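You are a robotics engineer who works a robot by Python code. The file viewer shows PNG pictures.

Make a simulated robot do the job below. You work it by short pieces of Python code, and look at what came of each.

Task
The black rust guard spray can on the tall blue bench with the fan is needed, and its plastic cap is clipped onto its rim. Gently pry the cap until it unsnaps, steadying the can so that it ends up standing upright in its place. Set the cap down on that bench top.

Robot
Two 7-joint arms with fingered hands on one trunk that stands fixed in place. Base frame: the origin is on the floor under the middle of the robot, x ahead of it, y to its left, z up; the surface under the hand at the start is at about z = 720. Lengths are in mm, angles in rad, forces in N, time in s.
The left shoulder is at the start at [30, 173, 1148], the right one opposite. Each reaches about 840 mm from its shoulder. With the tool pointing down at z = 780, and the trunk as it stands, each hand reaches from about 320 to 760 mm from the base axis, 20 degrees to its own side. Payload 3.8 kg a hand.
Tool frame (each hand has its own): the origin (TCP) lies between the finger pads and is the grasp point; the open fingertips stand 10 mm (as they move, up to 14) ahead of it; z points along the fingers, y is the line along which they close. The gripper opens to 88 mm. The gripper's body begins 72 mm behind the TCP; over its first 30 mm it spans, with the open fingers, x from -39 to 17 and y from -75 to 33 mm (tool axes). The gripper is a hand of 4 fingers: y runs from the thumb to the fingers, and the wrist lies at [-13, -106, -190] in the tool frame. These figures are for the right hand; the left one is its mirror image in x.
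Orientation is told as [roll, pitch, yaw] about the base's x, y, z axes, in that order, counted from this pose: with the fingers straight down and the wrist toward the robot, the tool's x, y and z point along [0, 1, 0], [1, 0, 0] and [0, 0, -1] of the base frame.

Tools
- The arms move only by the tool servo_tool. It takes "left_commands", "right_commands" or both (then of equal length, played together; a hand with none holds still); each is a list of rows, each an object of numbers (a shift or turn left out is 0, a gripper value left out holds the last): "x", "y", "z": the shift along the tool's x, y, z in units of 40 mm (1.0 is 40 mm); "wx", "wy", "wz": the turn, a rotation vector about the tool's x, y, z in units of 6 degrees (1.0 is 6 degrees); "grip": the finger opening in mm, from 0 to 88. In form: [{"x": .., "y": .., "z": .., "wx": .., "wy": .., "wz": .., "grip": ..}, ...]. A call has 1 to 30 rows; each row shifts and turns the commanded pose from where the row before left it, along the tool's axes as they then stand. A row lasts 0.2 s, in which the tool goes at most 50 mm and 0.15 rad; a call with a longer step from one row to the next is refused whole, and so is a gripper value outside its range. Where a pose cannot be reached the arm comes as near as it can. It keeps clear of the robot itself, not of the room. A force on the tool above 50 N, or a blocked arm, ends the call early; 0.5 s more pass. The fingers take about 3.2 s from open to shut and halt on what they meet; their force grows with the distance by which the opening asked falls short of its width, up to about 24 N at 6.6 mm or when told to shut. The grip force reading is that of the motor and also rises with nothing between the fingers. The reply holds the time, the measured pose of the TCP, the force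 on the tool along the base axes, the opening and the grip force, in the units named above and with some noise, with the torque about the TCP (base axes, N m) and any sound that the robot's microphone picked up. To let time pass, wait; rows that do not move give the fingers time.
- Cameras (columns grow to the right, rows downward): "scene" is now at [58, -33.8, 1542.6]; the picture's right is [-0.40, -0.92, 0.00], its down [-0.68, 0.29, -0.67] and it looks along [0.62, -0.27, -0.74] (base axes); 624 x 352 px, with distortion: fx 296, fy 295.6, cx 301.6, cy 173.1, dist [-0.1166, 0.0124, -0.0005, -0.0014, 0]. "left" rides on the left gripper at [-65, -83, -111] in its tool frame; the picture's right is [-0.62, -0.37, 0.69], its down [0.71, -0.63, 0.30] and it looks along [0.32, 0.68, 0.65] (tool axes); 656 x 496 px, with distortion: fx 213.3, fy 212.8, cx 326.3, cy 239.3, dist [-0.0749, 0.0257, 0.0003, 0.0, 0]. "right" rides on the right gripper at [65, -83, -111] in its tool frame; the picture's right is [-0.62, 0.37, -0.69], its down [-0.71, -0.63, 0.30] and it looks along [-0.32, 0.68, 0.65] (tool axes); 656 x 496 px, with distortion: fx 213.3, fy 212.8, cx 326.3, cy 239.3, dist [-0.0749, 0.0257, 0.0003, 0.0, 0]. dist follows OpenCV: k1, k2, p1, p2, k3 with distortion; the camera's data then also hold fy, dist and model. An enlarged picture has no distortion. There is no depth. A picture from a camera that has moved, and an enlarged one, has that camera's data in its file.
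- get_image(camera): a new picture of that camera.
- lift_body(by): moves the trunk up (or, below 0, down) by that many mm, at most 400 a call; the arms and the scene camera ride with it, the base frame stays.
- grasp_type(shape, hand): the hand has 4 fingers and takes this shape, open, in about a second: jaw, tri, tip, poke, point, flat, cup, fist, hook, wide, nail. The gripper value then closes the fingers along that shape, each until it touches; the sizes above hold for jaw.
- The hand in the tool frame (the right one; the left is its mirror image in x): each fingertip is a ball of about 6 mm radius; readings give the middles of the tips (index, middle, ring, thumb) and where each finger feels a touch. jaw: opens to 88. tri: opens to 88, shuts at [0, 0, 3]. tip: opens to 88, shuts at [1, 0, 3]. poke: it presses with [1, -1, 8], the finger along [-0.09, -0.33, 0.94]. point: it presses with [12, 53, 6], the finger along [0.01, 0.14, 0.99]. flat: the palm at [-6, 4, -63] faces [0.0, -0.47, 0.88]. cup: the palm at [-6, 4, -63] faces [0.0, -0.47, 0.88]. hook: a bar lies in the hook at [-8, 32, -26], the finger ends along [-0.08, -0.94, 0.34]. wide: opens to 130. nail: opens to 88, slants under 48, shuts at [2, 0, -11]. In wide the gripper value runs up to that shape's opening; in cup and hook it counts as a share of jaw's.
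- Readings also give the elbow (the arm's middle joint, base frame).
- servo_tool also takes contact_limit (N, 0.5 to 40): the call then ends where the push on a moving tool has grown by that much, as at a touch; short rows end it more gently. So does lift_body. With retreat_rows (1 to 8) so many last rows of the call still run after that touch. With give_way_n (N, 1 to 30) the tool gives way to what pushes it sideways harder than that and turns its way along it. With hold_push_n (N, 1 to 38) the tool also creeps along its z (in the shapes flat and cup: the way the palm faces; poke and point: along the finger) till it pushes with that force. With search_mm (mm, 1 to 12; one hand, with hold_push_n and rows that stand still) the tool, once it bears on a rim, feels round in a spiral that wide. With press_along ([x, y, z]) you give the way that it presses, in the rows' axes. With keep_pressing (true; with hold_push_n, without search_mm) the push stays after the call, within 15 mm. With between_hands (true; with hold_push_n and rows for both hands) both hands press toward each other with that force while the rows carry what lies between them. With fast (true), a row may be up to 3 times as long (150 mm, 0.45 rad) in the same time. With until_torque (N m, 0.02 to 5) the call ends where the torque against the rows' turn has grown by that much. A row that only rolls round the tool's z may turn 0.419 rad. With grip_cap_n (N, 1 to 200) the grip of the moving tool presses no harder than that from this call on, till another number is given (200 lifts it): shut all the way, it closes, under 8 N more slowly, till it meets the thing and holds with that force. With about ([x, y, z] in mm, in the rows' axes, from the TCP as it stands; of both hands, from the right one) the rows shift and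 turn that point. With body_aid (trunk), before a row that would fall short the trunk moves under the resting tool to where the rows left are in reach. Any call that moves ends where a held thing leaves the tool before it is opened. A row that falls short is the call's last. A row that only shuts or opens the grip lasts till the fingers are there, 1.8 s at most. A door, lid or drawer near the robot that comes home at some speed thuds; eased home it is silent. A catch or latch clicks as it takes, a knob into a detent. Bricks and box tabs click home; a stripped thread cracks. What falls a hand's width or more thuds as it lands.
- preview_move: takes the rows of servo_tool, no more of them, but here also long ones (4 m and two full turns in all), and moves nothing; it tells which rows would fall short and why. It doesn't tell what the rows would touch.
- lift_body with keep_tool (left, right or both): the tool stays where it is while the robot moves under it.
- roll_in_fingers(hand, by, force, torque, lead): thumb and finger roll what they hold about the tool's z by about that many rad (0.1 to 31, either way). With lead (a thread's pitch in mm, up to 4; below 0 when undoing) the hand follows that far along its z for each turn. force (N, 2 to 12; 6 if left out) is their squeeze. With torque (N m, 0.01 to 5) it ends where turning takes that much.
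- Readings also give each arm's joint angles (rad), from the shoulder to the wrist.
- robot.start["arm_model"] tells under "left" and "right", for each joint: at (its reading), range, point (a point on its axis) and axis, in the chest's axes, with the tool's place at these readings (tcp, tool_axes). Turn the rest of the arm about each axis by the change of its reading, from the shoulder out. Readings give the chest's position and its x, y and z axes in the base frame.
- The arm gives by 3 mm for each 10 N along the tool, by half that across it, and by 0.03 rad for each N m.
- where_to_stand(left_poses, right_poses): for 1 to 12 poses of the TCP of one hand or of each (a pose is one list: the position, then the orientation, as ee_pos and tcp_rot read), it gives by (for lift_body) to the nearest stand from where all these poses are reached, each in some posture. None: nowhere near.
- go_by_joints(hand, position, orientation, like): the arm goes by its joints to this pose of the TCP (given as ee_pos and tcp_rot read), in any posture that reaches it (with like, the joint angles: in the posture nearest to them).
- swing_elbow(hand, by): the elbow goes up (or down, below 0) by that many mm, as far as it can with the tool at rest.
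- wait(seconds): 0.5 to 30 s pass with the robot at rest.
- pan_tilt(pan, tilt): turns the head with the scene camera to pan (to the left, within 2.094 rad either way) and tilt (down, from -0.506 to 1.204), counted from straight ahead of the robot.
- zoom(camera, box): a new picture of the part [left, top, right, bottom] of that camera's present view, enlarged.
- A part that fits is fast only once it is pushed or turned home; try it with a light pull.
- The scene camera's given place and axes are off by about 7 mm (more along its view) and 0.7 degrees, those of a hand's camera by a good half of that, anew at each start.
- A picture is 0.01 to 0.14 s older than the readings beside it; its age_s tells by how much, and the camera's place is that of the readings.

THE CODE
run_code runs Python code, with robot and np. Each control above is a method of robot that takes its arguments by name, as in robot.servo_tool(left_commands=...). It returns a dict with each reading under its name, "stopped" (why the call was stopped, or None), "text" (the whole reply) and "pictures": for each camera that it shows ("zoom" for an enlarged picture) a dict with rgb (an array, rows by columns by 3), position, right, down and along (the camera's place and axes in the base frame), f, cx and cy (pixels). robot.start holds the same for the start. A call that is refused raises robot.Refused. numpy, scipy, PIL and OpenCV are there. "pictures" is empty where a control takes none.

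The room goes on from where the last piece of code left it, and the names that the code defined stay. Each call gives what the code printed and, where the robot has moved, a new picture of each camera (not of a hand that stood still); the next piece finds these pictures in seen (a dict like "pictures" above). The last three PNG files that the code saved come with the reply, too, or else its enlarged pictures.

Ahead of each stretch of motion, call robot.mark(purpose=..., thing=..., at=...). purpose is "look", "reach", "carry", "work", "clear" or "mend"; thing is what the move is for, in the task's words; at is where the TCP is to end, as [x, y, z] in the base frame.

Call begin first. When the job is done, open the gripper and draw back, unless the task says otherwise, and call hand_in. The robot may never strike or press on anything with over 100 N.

Request:
begin()

```text
The code runs in /workdir/runs/start0.
time: 0.0
left_ee_pos: [447.9, 194.6, 1136.8]
left_tcp_rot: [0.0, 0.002, 0.0]
left_contact_force: [-0.4, 0.3, -0.1]
left_torque: [0.01, -0.03, 0.01]
left_width: 87.9
left_grasp_force: 0.0
left_shape: jaw
left_fingertips: [[-5.6, 48.6, 2.1], [9.2, 50.3, 2.1], [22.7, 50.0, 0.5], [0.6, -50.7, 1.0]]
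left_joint angles: [-0.07, 0.038, 0.026, 2.142, -0.857, 0.454, 0.667]
left_elbow: [77.4, 279.4, 1453.4]
right_ee_pos: [448.1, -178.8, 1066.6]
right_tcp_rot: [-0.001, 0.0, 0.001]
right_contact_force: [0.4, 0.5, -0.2]
right_torque: [0.01, 0.02, -0.03]
right_width: 87.5
right_grasp_force: 0.1
right_shape: jaw
right_fingertips: [[4.6, 49.2, 1.8], [-8.5, 49.8, 3.4], [-23.4, 50.5, 0.5], [0.5, -50.7, 0.6]]
right_joint angles: [-0.276, 0.185, -0.232, 2.257, -1.4, 0.278, 1.244]
right_elbow: [120.3, -261.5, 1444.3]
trunk travel left (down, up): [-155.0, 435.0]
chest position: [0.2, 0.2, 1147.9]
chest axes: [[1.0, -0.0002, -0.0002], [0.0002, 1.0, 0.0], [0.0002, 0.0, 1.0]]
head pan, tilt: [-0.41, 0.831]
at 0 s; pictures: scene, right, left
```

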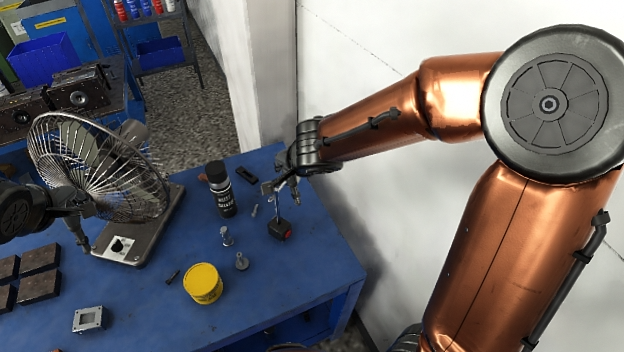

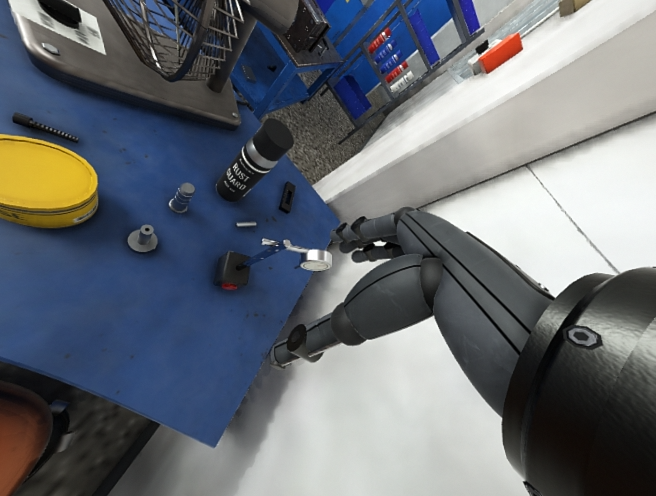

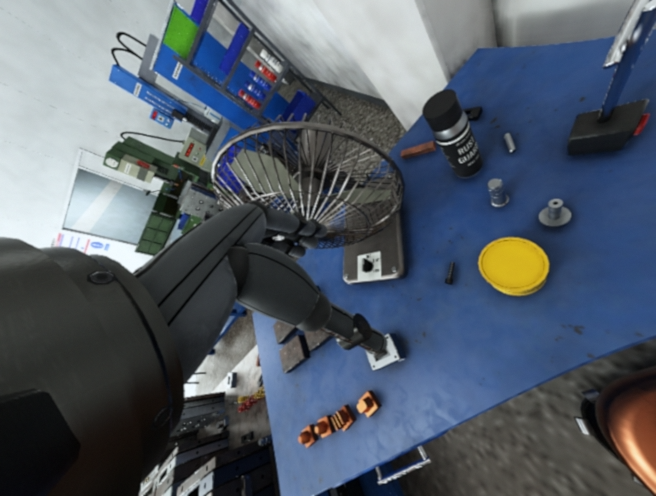

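```python
from PIL import Image
import json
S=robot.start
print(S.keys())
for k,p in S['pictures'].items():
    print(k,{a:(np.round(b,4).tolist() if not isinstance(b,str) else b) for a,b in p.items() if a!='rgb'})
print(S['arm_model'])
z1=robot.zoom(camera='scene',box=[160,130,320,250])
z2=robot.zoom(camera='right',box=[190,100,330,220])
z3=robot.zoom(camera='left',box=[390,70,530,200])
for z in (z1,z2,z3):
    p=z['pictures']['zoom']; print(p['rgb'].shape,{a:(np.round(b,4).tolist() if not isinstance(b,str) else b) for a,b in p.items() if a!='rgb'})
```

```text
dict_keys(['stopped', 'text', 'time', 'left_ee_pos', 'left_tcp_rot', 'left_contact_force', 'left_torque', 'left_width', 'left_grasp_force', 'left_shape', 'left_fingertips', 'left_joint angles', 'left_elbow', 'right_ee_pos', 'right_tcp_rot', 'right_contact_force', 'right_torque', 'right_width', 'right_grasp_force', 'right_shape', 'right_fingertips', 'right_joint angles', 'right_elbow', 'trunk travel left (down, up)', 'chest position', 'chest axes', 'head pan, tilt', 'pictures', 'arm_model'])
scene {'position': [58.0, -33.8, 1542.6], 'right': [-0.3991, -0.9169, 0.0001], 'down': [-0.6771, 0.2947, -0.6743], 'along': [0.6183, -0.2692, -0.7384], 'f': 296.0, 'cx': 301.6, 'cy': 173.1, 'fy': 295.6, 'dist': [-0.1166, 0.0124, -0.0005, -0.0014, 0.0], 'model': 'radial', 'age_s': 0.087}
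right {'position': [363.0, -115.1, 1175.5], 'right': [0.3693, -0.6209, 0.6914], 'down': [-0.6303, -0.714, -0.3046], 'along': [0.6829, -0.3233, -0.6551], 'f': 213.3, 'cx': 326.3, 'cy': 239.3, 'fy': 212.8, 'dist': [-0.0749, 0.0257, 0.0003, 0.0, 0.0], 'model': 'radial', 'age_s': 0.111}
left {'position': [363.1, 128.2, 1249.4], 'right': [-0.3691, -0.6198, -0.6927], 'down': [-0.6287, 0.7154, -0.305], 'along': [0.6845, 0.3229, -0.6536], 'f': 213.3, 'cx': 326.3, 'cy': 239.3, 'fy': 212.8, 'dist': [-0.0749, 0.0257, 0.0003, 0.0, 0.0], 'model': 'radial', 'age_s': 0.109}
{'left': {'at': [-0.06999, 0.03875, 0.0267, 2.14169, -0.85678, 0.45379, 0.66672], 'range': [[-2.25147, 2.25147], [-1.46608, 2.05949], [-2.56563, 2.56563], [0.03491, 2.56563], [-2.86234, 2.86234], [-2.00713, 2.00713], [-3.00197, 3.00197]], 'point': [[29.8, 119.2, -148.3], [29.8, 173.4, 0.3], [33.5, 206.3, 91.2], [77.4, 279.4, 303.1], [175.4, 261.7, 282.5], [340.5, 206.8, 179.2], [382.7, 206.8, 123.3]], 'axis': [[-0.0002, 0.3429, 0.9394], [0.0701, 0.9371, -0.342], [-0.0384, -0.3401, -0.9396], [0.0967, 0.9346, -0.3422], [-0.8161, 0.2713, 0.5103], [0.4939, 0.7858, 0.3722], [-0.602, 0.0001, 0.7986]], 'slides': [False, False, False, False, False, False, False], 'tcp': [446.5, 194.2, -10.6], 'tool_axes': [[0.0002, 1.0, 0.0], [1.0, -0.0002, 0.0002], [0.0002, 0.0, -1.0]]}, 'right': {'at': [-0.27663, 0.18466, -0.23161, 2.25671, -1.40028, 0.27838, 1.24425], 'range': [[-2.25147, 2.25147], [-1.46608, 2.05949], [-2.56563, 2.56563], [0.03491, 2.56563], [-2.86234, 2.86234], [-2.00713, 2.00713], [-3.00197, 3.00197]], 'point': [[29.8, -119.2, -148.3], [29.8, -173.5, 0.3], [46.8, -201.5, 91.2], [121.5, -263.4, 298.1], [210.3, -244.4, 252.4], [341.6, -191.6, 107.7], [383.8, -191.6, 51.8]], 'axis': [[0.0002, 0.3429, -0.9394], [-0.2731,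 0.9037, 0.3298], [0.1764, -0.29, 0.9406], [-0.0487, 0.9519, 0.3026], [0.649, 0.2605, -0.7148], [-0.7565, 0.3208, -0.57], [0.6018, 0.0002, -0.7986]], 'slides': [False, False, False, False, False, False, False], 'tcp': [447.5, -179.0, -82.1], 'tool_axes': [[-0.0001, 1.0, 0.0002], [1.0, 0.0001, 0.0], [0.0, 0.0002, -1.0]]}}
(350, 624, 3) {'position': [58.0, -33.8, 1542.6], 'right': [-0.3991, -0.9169, 0.0001], 'down': [-0.6771, 0.2947, -0.6743], 'along': [0.6183, -0.2692, -0.7384], 'f': 834.4, 'cx': 492.3, 'cy': 125.0, 'age_s': 0.087}
(502, 656, 3) {'position': [363.0, -115.1, 1175.5], 'right': [0.3693, -0.6209, 0.6914], 'down': [-0.6303, -0.714, -0.3046], 'along': [0.6829, -0.3233, -0.6551], 'f': 840.4, 'cx': 602.3, 'cy': 577.8, 'age_s': 0.111}
(502, 656, 3) {'position': [363.1, 128.2, 1249.4], 'right': [-0.3691, -0.6198, -0.6927], 'down': [-0.6287, 0.7154, -0.305], 'along': [0.6845, 0.3229, -0.6536], 'f': 766.2, 'cx': -174.4, 'cy': 644.2, 'age_s': 0.109}
at 0 s; pictures: 002_zoom.png, 003_zoom.png, 004_zoom.png
```

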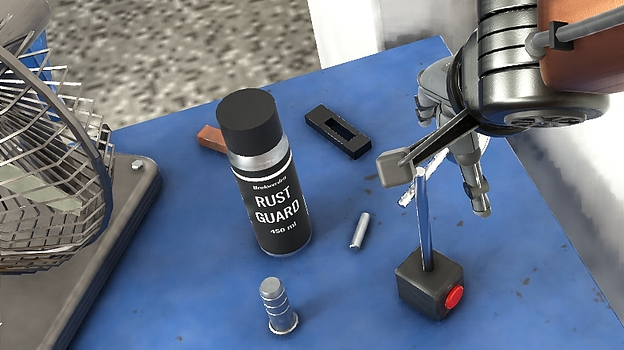

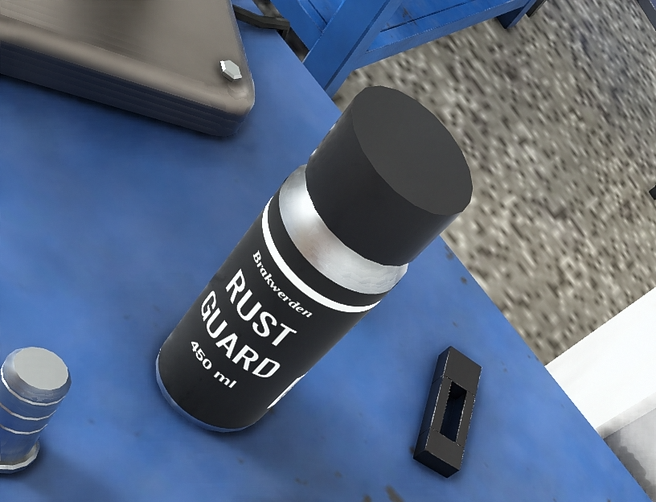

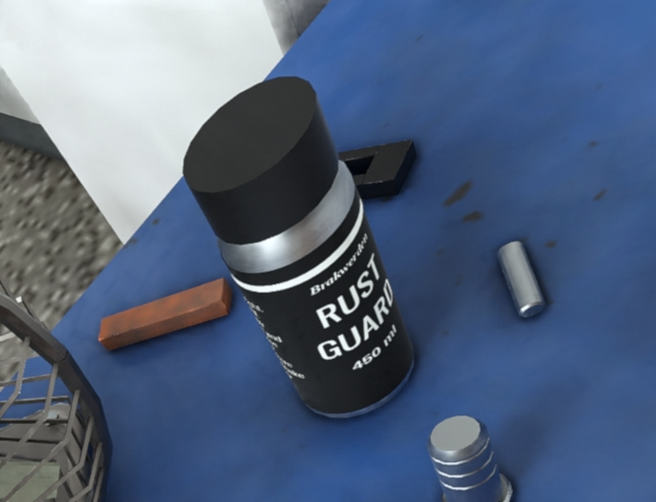

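```python
import cv2
from scipy.spatial.transform import Rotation as Rot
from scipy.optimize import least_squares
def ray(p,u,v):
    fx=p['f'];fy=p.get('fy',fx)
    if 'dist' in p and p['dist'] is not None:
        K=np.array([[fx,0,p['cx']],[0,fy,p['cy']],[0,0,1.]])
        q=cv2.undistortPointsIter(np.array([[[u,v]]],float),K,np.array(p['dist'],float),None,None,(3,100,1e-9))[0,0]
    else: q=[(u-p['cx'])/fx,(v-p['cy'])/fy]
    d=q[0]*np.array(p['right'])+q[1]*np.array(p['down'])+np.array(p['along'])
    return np.array(p['position'],float),d/np.linalg.norm(d)
def proj(p,X):
    X=np.atleast_2d(X)-np.array(p['position'])
    c=np.stack([X@np.array(p['right']),X@np.array(p['down']),X@np.array(p['along'])],1)
    x=c[:,0]/c[:,2];y=c[:,1]/c[:,2]
    if 'dist' in p and p['dist'] is not None:
        k1,k2,p1,p2,k3=p['dist'];r=x*x+y*y;f=1+k1*r+k2*r*r+k3*r**3
        x,y=x*f+2*p1*x*y+p2*(r+2*x*x),y*f+p1*(r+2*y*y)+2*p2*x*y
    return np.stack([p['f']*x+p['cx'],p.get('fy',p['f'])*y+p['cy']],1)
def tri(obs):
    A=np.zeros((3,3));b=np.zeros(3);R=[]
    for p,u,v in obs:
        o,d=ray(p,u,v);M=np.eye(3)-np.outer(d,d);A+=M;b+=M@o;R.append((o,M))
    X=np.linalg.solve(A,b)
    return X.round(1),[round(float(np.linalg.norm(M@(X-o))),1) for o,M in R]
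def onz(p,u,v,z):
    o,d=ray(p,u,v);return (o+d*(z-o[2])/d[2]).round(1)
Z1,Z2,Z3=[z['pictures']['zoom'] for z in (z1,z2,z3)]
P0=S['pictures']
print('cap top',tri([(Z1,246,108),(Z2,412,150),(Z3,250,134)]))
print('pin top',tri([(Z1,271,287),(Z2,36,368),(Z3,457,436)]))
print('yellow top',tri([(P0['scene'],201,279),(P0['left'],514,264)]))
print('small pin',tri([(Z1,360,231),(Z3,520,279),(P0['right'],246,224)]))
print('table corner far',tri([(Z1,440,36),(P0['left'],478,48)]))
print('table corner near',tri([(P0['scene'],367,273),(P0['right'],215,447)]))
a=robot.zoom(camera='scene',box=[190,150,260,225])
b=robot.zoom(camera='scene',box=[10,90,230,290])
c=robot.zoom(camera='right',box=[190,200,360,310])
```

```text
cap top (array([680. , -46.2, 948.8]), [10.1, 6.5, 5.3])
pin top (array([571.7, -14.9, 803.2]), [11.2, 3.4, 8.0])
yellow top (array([447.4,  80.3, 799.5]), [9.2, 9.2])
small pin (array([ 647.1, -126.7,  740.4]), [11.2, 6.9, 5.6])
table corner far (array([ 902.1, -318.5,  765.8]), [6.9, 6.9])
table corner near (array([ 306. , -350.2,  728.1]), [2.2, 2.2])
at 0 s; pictures: 005_zoom.png, 006_zoom.png, 007_zoom.png
```

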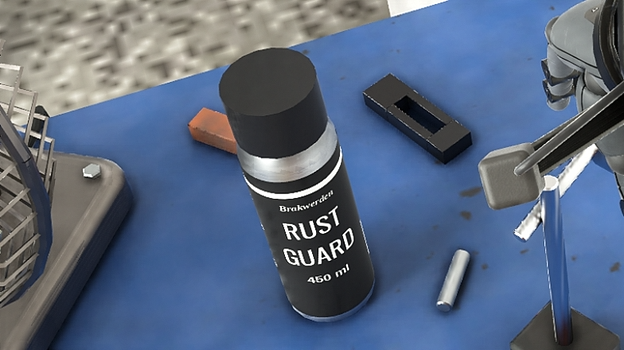

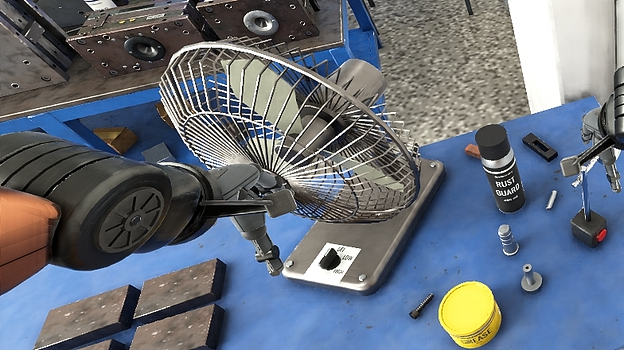

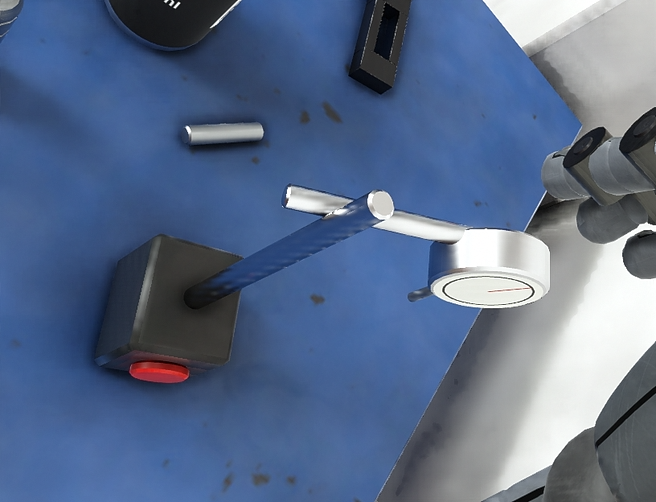

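```python
Za,Zb,Zc=[z['pictures']['zoom'] for z in (a,b,c)]
def Z(cam,box): return robot.zoom(camera=cam,box=box)['pictures']['zoom']
Zs2=Z('scene',[150,205,310,310])
Zr2=Z('right',[0,90,210,270])
Zl2=Z('left',[430,150,610,310])
```

```text
at 0 s; pictures: 008_zoom.png, 009_zoom.png, 010_zoom.png
```

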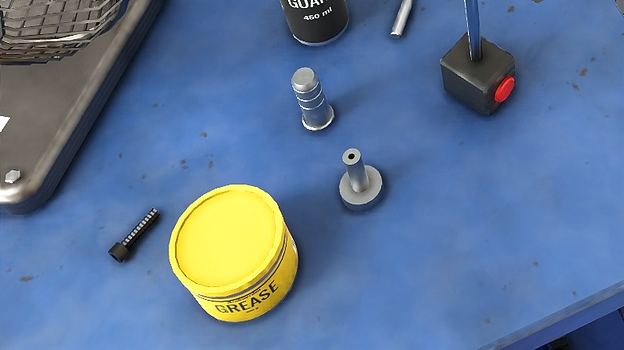

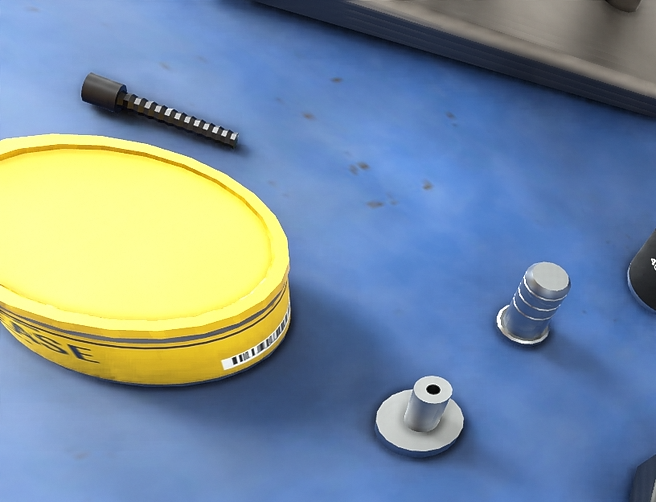

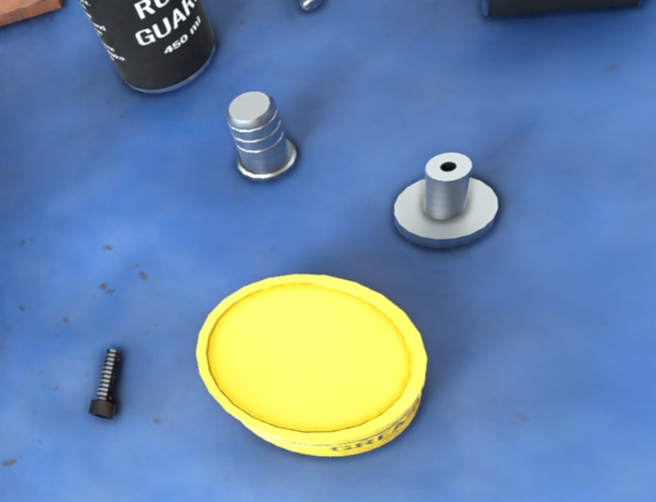

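```python
Zs3=Z('scene',[60,170,200,280])
Zr3=Z('right',[10,0,260,150])
Zl3=Z('left',[320,190,440,300])
```

```text
at 0 s; pictures: 011_zoom.png, 012_zoom.png, 013_zoom.png
```

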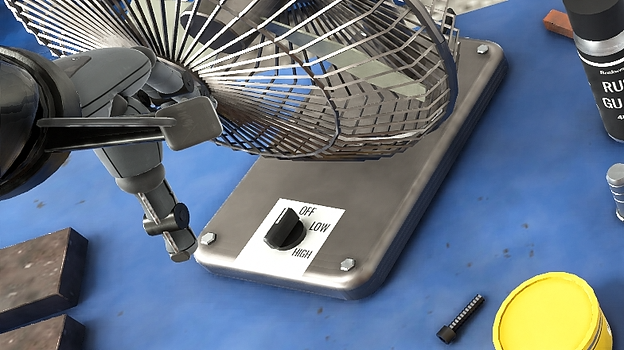

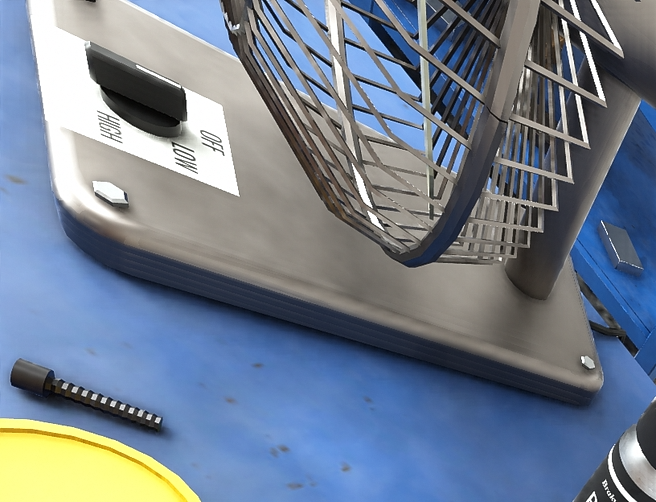

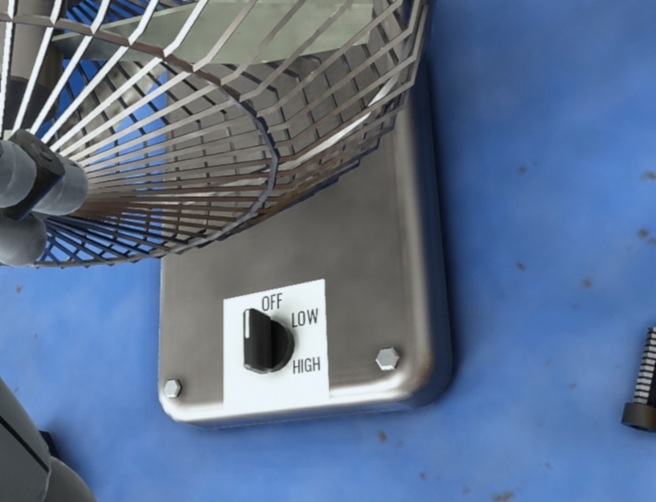

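```python
feat={
'cap':[('s',Za,267,81),('r',Z2,412,148),('l',Z3,250,134)],
'pin':[('s',Zs2,304.5,77),('r',Zr2,547.5,276),('l',Zl2,250,106)],
'bush':[('s',Zs2,351.5,156.5),('r',Zr2,433,389),('l',Zl2,448.5,166.5)],
'boltend':[('s',Zs2,155,212),('r',Zr2,238,139),('l',Zl2,114,350)],
'fs_near':[('s',Zs3,347.5,264),('r',Zr3,110,191),('l',Zl3,386,357)],
'fs_left':[('s',Zs3,207.5,238),('l',Zl3,171.5,387)],
'fs_far':[('s',Za,91.5,170),('r',Z2,231,68),('l',Z3,57,411)],
'lab1':[('s',Zs3,345,210),('r',Zr3,239,196),('l',Zl3,325,279.5)],
'lab2':[('s',Zs3,280,198.5),('r',Zr3,223,105),('l',Zl3,223.5,299)],
'stain1':[('s',Za,470,192),('r',Zc,332,113),('l',Z3,458,193)],
'stain2':[('s',Za,465,215),('r',Zc,304,118),('l',Z3,472,216)],
'stain3':[('s',Zs2,204,135),('r',Zr2,427,185),('l',Zl2,107,247)],
'stain4':[('s',Za,498,269),('r',Zc,256,160),('l',Z3,551,244)],
'rod':[('s',Za,549,183),('r',Zc,380,205)],
'button':[('s',Zs2,506,89),('r',Zc,159,373)],
'corner_far':[('s',Z1,440,36),('l',P0['left'],478,48)],
'corner_near':[('s',P0['scene'],367,273),('r',P0['right'],215,447)],
}
def adj(p,e):
    q=dict(p);R=Rot.from_rotvec(e[3:]).as_matrix()
    q['position']=np.array(p['position'])+e[:3]
    for k in('right','down','along'):q[k]=R@np.array(p[k])
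    return q
names=list(feat)
X0=np.array([tri([o[1:] for o in feat[n]])[0] for n in names])
ci={'s':0,'r':1,'l':2}
sig=np.array([[5,5,5,.008,.008,.008],[2.5,2.5,2.5,.005,.005,.005],[2.5,2.5,2.5,.005,.005,.005]])
def res(v):
    E=v[:18].reshape(3,6)*sig;X=v[19:].reshape(-1,3);r=list(v[:18])
    for n,x in zip(names,X):
        for c_,p,u,w in feat[n]:
            s=1.5 if 'corner' not in n else 3
            r+=list((proj(adj(p,E[ci[c_]]),x)[0]-[u,w])/s)
        if 'stain' in n or 'corner' in n: r.append((x[2]-v[18])/0.5)
    r.append((v[18]-720)/8)
    return np.array(r)
sol=least_squares(res,np.r_[np.zeros(18),720,X0.ravel()],loss='soft_l1',f_scale=2)
E=sol.x[:18].reshape(3,6)*sig
print(E.round(4),sol.x[18],sol.cost)
for n,x in zip(names,sol.x[19:].reshape(-1,3)):
    print(n,x.round(1),[ (proj(adj(p,E[ci[c_]]),x)[0]-[u,w]).round(1).tolist() for c_,p,u,w in feat[n]])
```

```text
[[ 2.3237e+00 -1.6656e+00  3.1380e-01 -2.5000e-03 -8.4000e-03 -1.8600e-02]
 [ 1.1993e+00 -5.7780e-01 -1.2426e+00 -3.3000e-03 -1.5000e-03  8.0000e-04]
 [-1.8464e+00  1.0044e+00  8.4210e-01  1.7000e-03  5.0000e-03  2.0000e-03]] 723.0991283895763 25.53219727187973
cap [689.9 -51.7 942.9] [[0.3, 1.0], [-0.2, 0.1], [-0.8, -0.7]]
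pin [575.4 -19.8 803.2] [[-1.0, 0.4], [1.0, -0.3], [0.7, 0.5]]
bush [484.2 -38.2 792.1] [[0.5, 0.6], [-0.0, -0.4], [-0.1, -0.2]]
boltend [542.2 142.2 729.9] [[0.6, -0.5], [-0.5, 0.4], [-0.7, -0.1]]
fs_near [610.3 248.6 765.6] [[-1.0, -0.0], [0.7, -0.5], [1.0, 0.5]]
fs_left [701.2 375.8 762. ] [[0.0, -0.0], [-0.0, 0.0]]
fs_far [829.1  81.6 775.1] [[3.3, 0.1], [-0.3, -0.7], [-1.4, 0.6]]
lab1 [677.6 248.9 761.1] [[-0.4, 0.5], [-0.3, 0.2], [-0.1, -0.7]]
lab2 [720.7 309.6 762.2] [[-0.6, -0.4], [-0.4, 0.3], [0.1, -0.3]]
stain1 [ 735.5 -174.8  723.2] [[1.2, -0.3], [-0.1, -0.2], [-0.2, 0.6]]
stain2 [ 715.  -163.6  723.1] [[1.0, 0.2], [0.5, -0.6], [0.0, 0.8]]
stain3 [607.   88.6 723.2] [[-0.3, 0.3], [0.6, 0.4], [-0.1, 0.7]]
stain4 [ 662.1 -160.9  723. ] [[-12.4, -1.8], [-0.6, 1.2], [1.0, -0.7]]
rod [ 524.4 -175.1  965.1] [[0.1, -0.4], [-0.2, 0.0]]
button [ 512.8 -197.6  754.2] [[-0.2, 0.1], [0.1, 0.1]]
corner_far [ 951.3 -356.   723.1] [[-0.4, -0.3], [0.7, 0.2]]
corner_near [ 308.3 -357.7  723.1] [[-0.1, 1.0], [0.4, -0.1]]
at 0 s; pictures: none, as the robot has not moved
```

```python
ES,ER,EL=E
def circ(c,r,z,n=90):
    t=np.linspace(0,2*np.pi,n);return np.stack([c[0]+r*np.cos(t),c[1]+r*np.sin(t),np.full(n,z)],1)
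def overlay(p,curves,name,sc=2,crop=None):
    im=cv2.resize(p['rgb'],None,fx=sc,fy=sc,interpolation=cv2.INTER_CUBIC).copy()
    im=(255*(im/255.)**0.7).astype(np.uint8)
    cols=[(255,0,0),(0,255,0),(255,255,0),(0,255,255),(255,0,255),(255,128,0)]
    for i,c in enumerate(curves):
        for q in (proj(p,c)+.5)*sc-.5:
            if np.all(np.abs(q)<1e4): cv2.circle(im,(int(round(q[0])),int(round(q[1]))),1,cols[i%6],-1)
    if crop: im=im[crop[1]*sc:crop[3]*sc,crop[0]*sc:crop[2]*sc]
    Image.fromarray(im).save(name)
C=np.array([690,-51.7])
cs=[circ(C,30,943),circ(C,30,900),circ(C,33,884),circ(C,33,725)]
overlay(adj(Za,ES),cs,'a.png',3,[180,20,420,340]);overlay(adj(Z2,ER),cs,'b.png',2,[120,60,520,460]);overlay(adj(Z3,EL),cs,'c.png',2,[140,50,460,440])
```

```text
at 0 s; pictures: a.png, b.png, c.png
```

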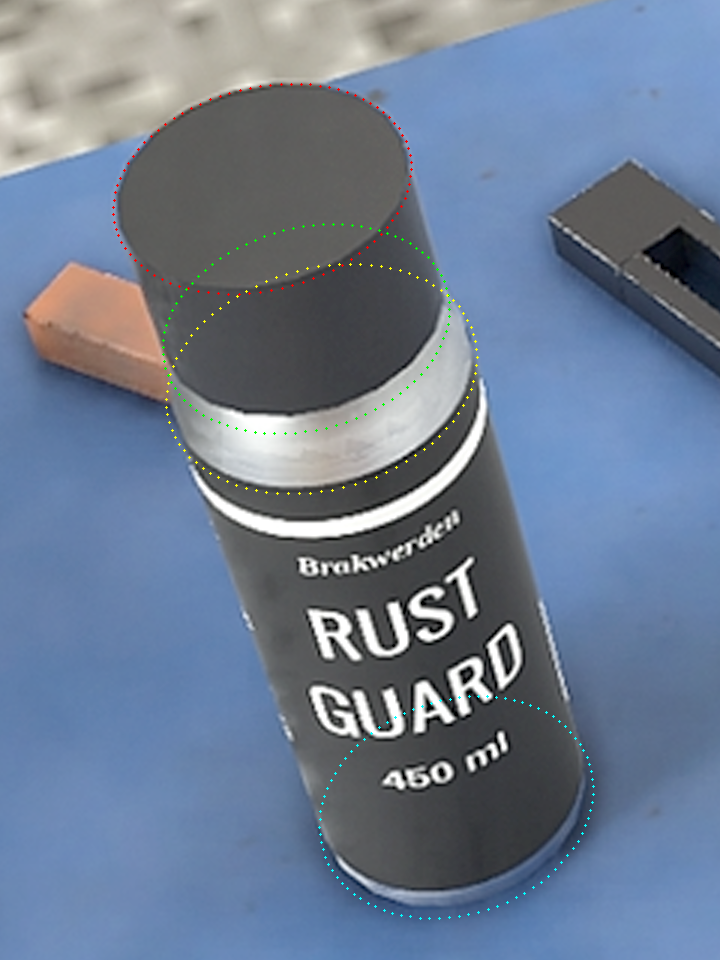

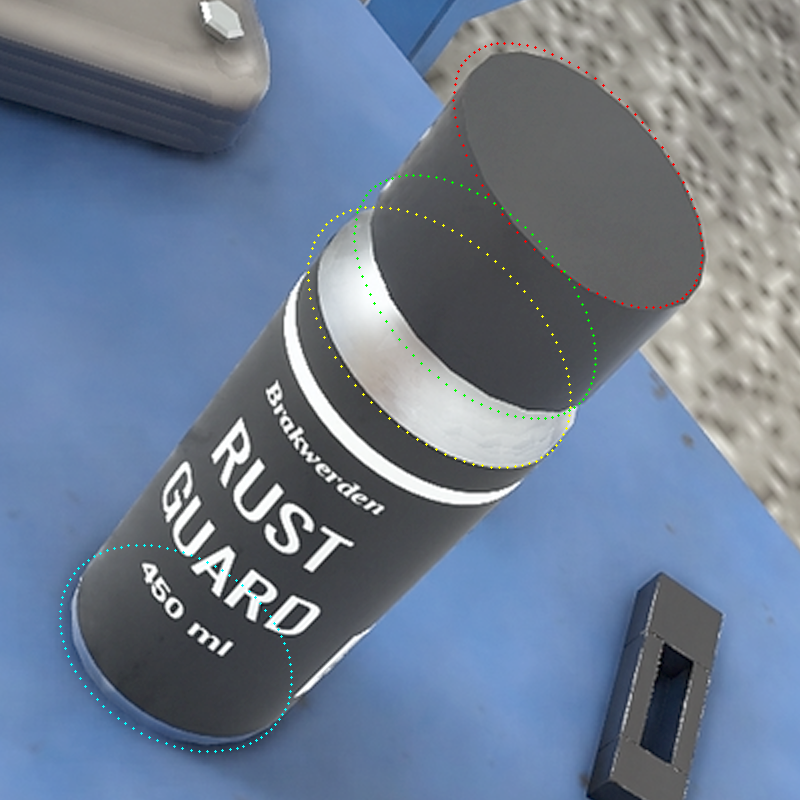

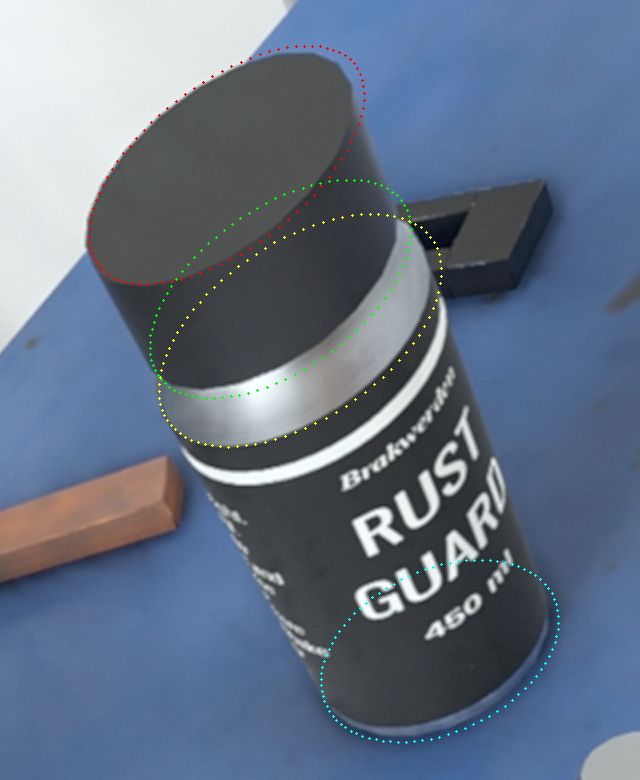

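```python
Zl4=Z('left',[195,100,425,290])
Zs4=Z('scene',[15,100,185,240])
Zl5=Z('left',[540,0,656,170])
```

```text
at 0 s; pictures: 014_zoom.png, 015_zoom.png, 016_zoom.png
```

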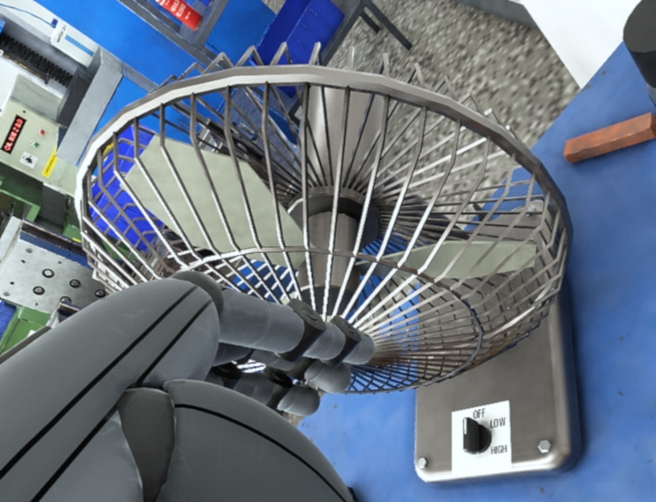

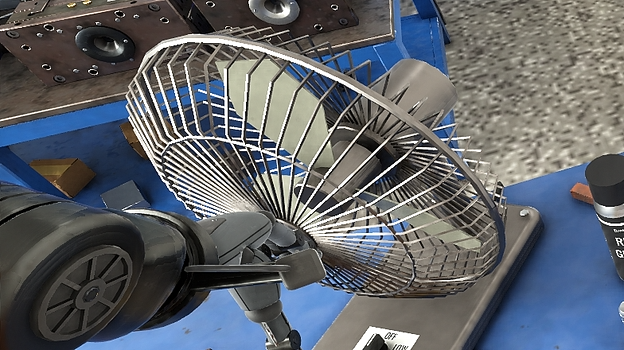

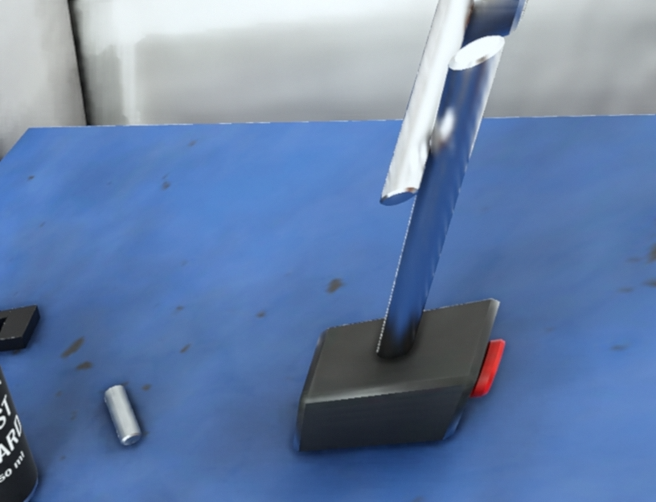

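```python
obs=[(adj(Zl4,EL),[(79,205),(92,150),(130,113),(190,87),(300,73),(390,86),(470,115),(530,165),(565,225)]),
     (adj(Zs4,ES),[(145,60),(190,37),(250,45),(330,75),(400,115),(460,163),(495,215),(500,255)]),
     (adj(Zr3,ER),[(530,0),(495,115),(460,205),(415,262)])]
def ring(v,n=720):
    c=v[:3];r=v[3];h=v[4];t=v[5]
    nrm=np.array([np.cos(h)*np.cos(t),np.sin(h)*np.cos(t),np.sin(t)]);a=np.array([-np.sin(h),np.cos(h),0]);b=np.cross(nrm,a)
    s=np.linspace(0,2*np.pi,n)[:,None];return c+r*(np.cos(s)*a+np.sin(s)*b)
def rr(v):
    P=ring(v,3000);o=[]
    for p,pts in obs:
        q=proj(p,P)
        for u in pts:o.append(np.min(np.linalg.norm(q-u,axis=1)))
    return o
sf=least_squares(rr,[730,250,1000,190,-0.65,0],x_scale=[10,10,10,10,.05,.05],diff_step=1e-3)
print(sf.x.round(2),np.round(sf.fun,1))
FAN=sf.x;P=ring(FAN,13);print(P.round(0))
print('front hub',tri([(adj(Zl4,EL),325,360),(adj(Zs4,ES),283,245)]))
print('rod top',tri([(adj(Za,ES),549,183),(adj(Zc,ER),380,205),(adj(Zl5,EL),477,52)]))
print('arm end',tri([(adj(Za,ES),521,235),(adj(Zc,ER),287,196),(adj(Zl5,EL),398,198)]))
print('dial',onz(adj(Zc,ER),490,265,915),onz(adj(Zc,ER),550,265,915))
print('tub',tri([(adj(Zs2,ES),227,238),(adj(Zl2,EL),311,353)]), onz(adj(Zs2,ES),169,252,800),onz(adj(Zs2,ES),285,225,800))
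for n,(u,v) in dict(blk1=(363,100),blk2=(445,163),blk3=(472,143),blk4=(390,80),cu1=(190,135),cu2=(238,155),pin1=(443,310),pin2=(462,254)).items(): print(n,onz(adj(Za,ES),u,v,728))
for uv in [(442,88),(487,115),(513,85)]: print('base',onz(adj(Zs2,ES),*uv,723))
for uv in [(165,177),(283,142),(367,273),(200,350)]: print('edge',onz(adj(P0['scene'],ES),*uv,723))
```

```text
[ 7.5415e+02  2.4796e+02  9.8846e+02  1.9999e+02 -6.0000e-01 -1.0000e-02] [0.8 1.1 0.6 0.5 0.8 0.6 1.8 3.  1.2 0.7 1.4 1.  2.3 1.7 0.7 0.3 0.5 3.1
 1.7 2.1 2. ]
[[ 868.  413.  988.]
 [ 853.  390. 1088.]
 [ 812.  329. 1162.]
 [ 756.  247. 1188.]
 [ 699.  165. 1162.]
 [ 657.  105. 1088.]
 [ 641.   83.  988.]
 [ 655.  106.  888.]
 [ 696.  167.  815.]
 [ 753.  249.  788.]
 [ 809.  331.  815.]
 [ 852.  391.  888.]
 [ 868.  413.  988.]]
front hub (array([ 622.3,  263.1, 1037.5]), [1.6, 1.6])
rod top (array([ 544.3, -181.7,  939.8]), [0.7, 0.7, 0.2])
arm end (array([ 544.3, -160.9,  900.3]), [1.0, 0.5, 0.8])
dial [ 584.3 -247.2  915. ] [ 612.5 -275.7  915. ]
tub (array([450.3,  75.3, 805.3]), [0.6, 0.6]) [460.6 122.1 800. ] [443.5  30.3 800. ]
blk1 [ 861.9 -124.6  728. ]
blk2 [ 768.1 -164.7  728. ]
blk3 [ 779.3 -191.1  728. ]
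blk4 [ 874.8 -151.6  728. ]
cu1 [882.4  13.1 728. ]
cu2 [844.9 -17.4 728. ]
pin1 [ 635.3 -119.5  728. ]
pin2 [ 677.3 -148.2  728. ]
base [ 559.4 -144.7  723. ]
base [ 511.1 -175.1  723. ]
base [ 532.2 -212.6  723. ]
edge [952.8 131.9 723. ]
edge [ 948.5 -355.1  723. ]
edge [ 310.8 -359.6  723. ]
edge [304.7 135.2 723. ]
at 0 s; pictures: none, as the robot has not moved
```

```python
R0=np.array([[0,1,0],[1,0,0],[0,0,-1.]]).T
def Rof(rpy): return Rot.from_euler('xyz',rpy).as_matrix()@R0
def rpyof(R): return Rot.from_matrix(R@R0.T).as_euler('xyz')
def side(h,p):
    h,p=np.radians([h,p]);z=np.array([np.cos(h)*np.cos(p),np.sin(h)*np.cos(p),-np.sin(p)]);y=np.array([-np.sin(h),np.cos(h),0]);return np.stack([np.cross(y,z),y,z],1)
def top(yaw): return Rof([0,0,np.radians(yaw)])
def pose(r,h): return np.array(r[h+'_ee_pos'],float),Rof(r[h+'_tcp_rot'])
C=np.array([691.,-52.])
# obstacles
def cyl(c,r,z0,z1): return np.vstack([circ(c,r,z,24) for z in np.linspace(z0,z1,max(2,int((z1-z0)/8)))]+[circ(c,r/2,z1,12)])
def seg(a,b,n=20): return np.linspace(a,b,n)
nr=np.array([np.cos(FAN[4]),np.sin(FAN[4]),0])
fan=np.vstack([ring(np.r_[FAN[:3]+nr*d,r,FAN[4:]],120) for d,r in [(50,185),(0,204),(-25,200),(-50,190),(-70,165),(-85,120),(-95,60)]])
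OB=dict(fan=fan,pin=cyl((575,-20),16,723,803),bush=cyl((484,-38),22,723,792),tub=cyl((450,75),50,723,807),
 gauge=np.vstack([cyl((544,-182),7,780,940),cyl((540,-180),40,723,780),seg((544,-161,900),(590,-250,915)),cyl((590,-255),32,880,950)]),
 wall=np.array([[x,-400,z] for x in range(100,950,25) for z in range(700,1500,25)]))
def handpts(h,w=88):
    m=1 if h=='right' else -1;o=w/2+6;L=[]
    for x in(5,-9,-23):
        for t in np.linspace(0,1,6):L.append([x*(1+.3*t),o+(22-o)*t**2,2-80*t,8+5*t])
    for t in np.linspace(0,1,6):L.append([0,-o+(-45+o)*t,1-100*t,8+14*t])
    for t in np.linspace(0,1,5):L.append([-12,-10-96*t,-95-95*t,32+16*t])
    L.append([65,-83,-111,24]);L.append([40,-90,-135,18])
    L=np.array(L,float);L[:,0]*=m;return L
def hw(h,p,R,w=88):
    L=handpts(h,w);return p+L[:,:3]@R.T,L[:,3]
def clear(h,p,R,w=88,extra={}):
    P,r=hw(h,p,R,w);return {k:int((np.linalg.norm(P[:,None]-o[None],axis=2)-r[:,None]).min()) for k,o in {**OB,**extra}.items()}
AM=S['arm_model']
def fk(h,q,chest=np.array([0.2,0.2,1147.9])):
    m=AM[h];R=np.eye(3);t=np.zeros(3);pts=[]
    for i in range(7):
        p=np.array(m['point'][i]);a=np.array(m['axis'][i]);pts.append(R@p+t+chest)
        Ri=Rot.from_rotvec(a/np.linalg.norm(a)*(q[i]-m['at'][i])).as_matrix()
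        t=t+R@(p-Ri@p);R=R@Ri
    return R@np.array(m['tcp'])+t+chest,R@np.array(m['tool_axes']).T,np.array(pts)
def ik(h,p,R,q0,chest=np.array([0.2,0.2,1147.9])):
    rg=np.array(AM[h]['range'])
    def f(q):
        a,b,_=fk(h,q,chest);return np.r_[a-p,300*Rot.from_matrix(b@R.T).as_rotvec(),1.0*(q-q0)]
    s=least_squares(f,np.clip(q0,rg[:,0]+1e-3,rg[:,1]-1e-3),bounds=(rg[:,0],rg[:,1]));return s.x,np.linalg.norm(s.fun[:6])
for hd in(-25,-32,-40):
  for pt in (15,25):
    R=side(hd,pt);zh=np.r_[np.cos(np.radians(hd)),np.sin(np.radians(hd)),0]
    g=np.r_[C,845]+10*zh
    q,e=ik('left',g,R,np.array(S['left_joint angles']))
    print(hd,pt,clear('left',g,R),clear('left',g-65*zh+[0,0,15],R),q.round(2),round(e,1),fk('left',q)[2][[3,5]].round(0).tolist())
for yw in(20,30,40,50,58):
    R=top(yw);g=np.r_[C,924]+4*R[:,0]
    q,e=ik('right',g,R,np.array(S['right_joint angles']))
    print(yw,clear('right',g,R),q.round(2),round(e,1),fk('right',q)[2][[3,5]].round(0).tolist())
```

```text
-25 15 {'fan': 87, 'pin': 25, 'bush': 42, 'tub': 79, 'gauge': 58, 'wall': 278} {'fan': 68, 'pin': 39, 'bush': 53, 'tub': 55, 'gauge': 86, 'wall': 306} [-0.11  1.76  0.36  0.96  0.37 -1.18  0.59] 0.0 [[338.0, 99.0, 1077.0], [486.0, -73.0, 882.0]]
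-25 25 {'fan': 85, 'pin': 42, 'bush': 71, 'tub': 101, 'gauge': 50, 'wall': 274} {'fan': 66, 'pin': 55, 'bush': 74, 'tub': 76, 'gauge': 81, 'wall': 302} [-0.16  1.67  0.3   1.01  0.61 -1.09  0.43] 0.0 [[341.0, 93.0, 1107.0], [495.0, -77.0, 914.0]]
-32 15 {'fan': 85, 'pin': 25, 'bush': 41, 'tub': 60, 'gauge': 71, 'wall': 291} {'fan': 59, 'pin': 42, 'bush': 55, 'tub': 45, 'gauge': 104, 'wall': 326} [-0.08  1.7   0.3   1.05  0.27 -1.11  0.66] 0.0 [[344.0, 115.0, 1089.0], [485.0, -48.0, 882.0]]
-32 25 {'fan': 82, 'pin': 43, 'bush': 69, 'tub': 89, 'gauge': 72, 'wall': 287} {'fan': 57, 'pin': 57, 'bush': 78, 'tub': 70, 'gauge': 99, 'wall': 321} [-0.16  1.61  0.21  1.1   0.52 -0.99  0.53] 0.0 [[346.0, 103.0, 1123.0], [493.0, -53.0, 914.0]]
-40 15 {'fan': 80, 'pin': 25, 'bush': 42, 'tub': 43, 'gauge': 84, 'wall': 294} {'fan': 47, 'pin': 49, 'bush': 64, 'tub': 40, 'gauge': 125, 'wall': 336} [-0.03  1.65  0.27  1.12  0.12 -1.02  0.74] 0.0 [[348.0, 135.0, 1098.0], [488.0, -20.0, 882.0]]
-40 25 {'fan': 77, 'pin': 45, 'bush': 70, 'tub': 75, 'gauge': 85, 'wall': 294} {'fan': 45, 'pin': 57, 'bush': 86, 'tub': 66, 'gauge': 119, 'wall': 336} [-0.14  1.56  0.14  1.16  0.37 -0.89  0.63] 0.0 [[349.0, 116.0, 1134.0], [495.0, -26.0, 914.0]]
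20 {'fan': 86, 'pin': 128, 'bush': 183, 'tub': 213, 'gauge': 131, 'wall': 256} [ 0.07  1.2   0.37  1.06 -1.03  0.47  0.34] 0.0 [[342.0, -212.0, 1227.0], [594.0, -96.0, 1114.0]]
30 {'fan': 85, 'pin': 132, 'bush': 186, 'tub': 219, 'gauge': 128, 'wall': 240} [-0.38  1.29 -0.7   1.   -2.08 -0.57  2.04] 0.0 [[333.0, -104.0, 1242.0], [604.0, -112.0, 1114.0]]
40 {'fan': 79, 'pin': 136, 'bush': 190, 'tub': 226, 'gauge': 126, 'wall': 226} [-0.31  1.3  -0.65  0.91 -2.12 -0.69  1.91] 0.0 [[339.0, -120.0, 1230.0], [615.0, -127.0, 1114.0]]
50 {'fan': 73, 'pin': 141, 'bush': 196, 'tub': 234, 'gauge': 122, 'wall': 213} [-0.25  1.34 -0.63  0.77 -2.15 -0.84  1.81] 0.0 [[346.0, -134.0, 1210.0], [629.0, -139.0, 1114.0]]
58 {'fan': 69, 'pin': 146, 'bush': 201, 'tub': 240, 'gauge': 113, 'wall': 206} [-0.19  1.41 -0.64  0.59 -2.16 -0.99  1.76] 0.1 [[351.0, -143.0, 1185.0], [642.0, -146.0, 1114.0]]
at 0 s; pictures: none, as the robot has not moved
```

```python
from scipy.interpolate import CubicSpline
from scipy.spatial.transform import Slerp
def path(wps,n,ease=True,ts=None):
    P=np.array([w[0] for w in wps],float);Rs=Rot.from_matrix([w[1] for w in wps])
    if ts is None:
        d=[max(np.linalg.norm(P[i+1]-P[i]),300*(Rs[i+1]*Rs[i].inv()).magnitude(),1e-3) for i in range(len(P)-1)]
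        ts=np.r_[0,np.cumsum(d)]/sum(d)
    cs=CubicSpline(ts,P,bc_type='natural');sl=Slerp(ts,Rs)
    u=np.arange(1,n+1)/n
    if ease:u=0.45*u+0.55*(3*u**2-2*u**3)
    u=np.clip(u,0,ts[-1])
    return [(cs(t),sl(t).as_matrix()) for t in u]
def rows(p,R,poses,grip=None):
    out=[]
    for i,(q,Q) in enumerate(poses):
        d=R.T@(q-p)/40;w=np.degrees(Rot.from_matrix(R.T@Q).as_rotvec())/6
        r=dict(zip(['x','y','z','wx','wy','wz'],map(float,np.r_[d,w])))
        if grip is not None:
            g=grip[i] if hasattr(grip,'__len__') else grip
            if g is not None:r['grip']=float(g)
        out.append(r);p,R=q,Q
    return out
def mid(Ra,Rb,t): return Slerp([0,1],Rot.from_matrix([Ra,Rb]))(t).as_matrix()
def pclear(h,poses,w=88,extra={}):
    cs=[clear(h,p,R,w,extra) for p,R in poses];return {k:min(c[k] for c in cs) for k in cs[0]}
def between(L,Rr,wl=88,wr=88):
    o=[]
    for a,b in zip(L,Rr):
        P,r=hw('left',*a,wl);Q,s=hw('right',*b,wr);o.append((np.linalg.norm(P[:,None]-Q[None],axis=2)-r[:,None]-s[None]).min())
    return int(min(o))
HD=-33;RL=side(HD,22);zh=np.r_[np.cos(np.radians(HD)),np.sin(np.radians(HD)),0]
GL=np.r_[C,842]+10*zh; PL=GL-72*zh+[0,0,22]
RR=top(42);GR=np.r_[C,924]+4*RR[:,0];PR=GR+[-6,-4,62]
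pl,Rl=pose(S,'left');pr,Rr=pose(S,'right')
can={'can':cyl(C,31.5,723,943)}
n=18
LP=path([(pl,Rl),(np.array([535,50,965.]),mid(Rl,RL,.65)),(PL,RL)],n)
RP=path([(pr,Rr),(np.array([610,-95,1040.]),mid(Rr,RR,.68)),(PR,RR)],n)
print(pclear('left',LP,extra=can),pclear('right',RP,extra=can),between(LP,RP),between([(GL,RL)],[(GR,RR)],63,58))
lr=rows(pl,Rl,LP);rr_=rows(pr,Rr,RP)
print(max(np.linalg.norm([r['x'],r['y'],r['z']])*40 for r in lr),max(np.radians(np.linalg.norm([r['wx'],r['wy'],r['wz']])*6) for r in lr))
print(robot.preview_move(left_commands=lr+rows(PL,RL,[(GL,RL)]),right_commands=rr_+rows(PR,RR,[(GR,RR)]))['text'])
overlay(adj(Zs4,ES),[fan[i*120:(i+1)*120] for i in range(7)],'a.png',2)
overlay(adj(P0['right'],ER),[fan[i*120:(i+1)*120] for i in range(7)]+[OB['gauge'][::3]],'b.png',2,[0,0,400,330])
```

```text
{'fan': 35, 'pin': 59, 'bush': 76, 'tub': 63, 'gauge': 109, 'wall': 331, 'can': 37} {'fan': 78, 'pin': 191, 'bush': 234, 'tub': 262, 'gauge': 107, 'wall': 162, 'can': 34} 85 36
28.707899111877076 0.10706426211176256
every row is in reach
left fingertips at the last pose, as now bent (base frame): [[729.0, -19.0, 847.0], [726.0, -16.0, 834.0], [719.0, -11.0, 822.0], [672.0, -100.0, 843.0]]
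right fingertips at the last pose, as now bent (base frame): [[721.0, -13.0, 921.0], [731.0, -23.0, 920.0], [741.0, -33.0, 923.0], [651.0, -83.0, 922.0]]
at 0 s; pictures: scene, a.png, b.png
```

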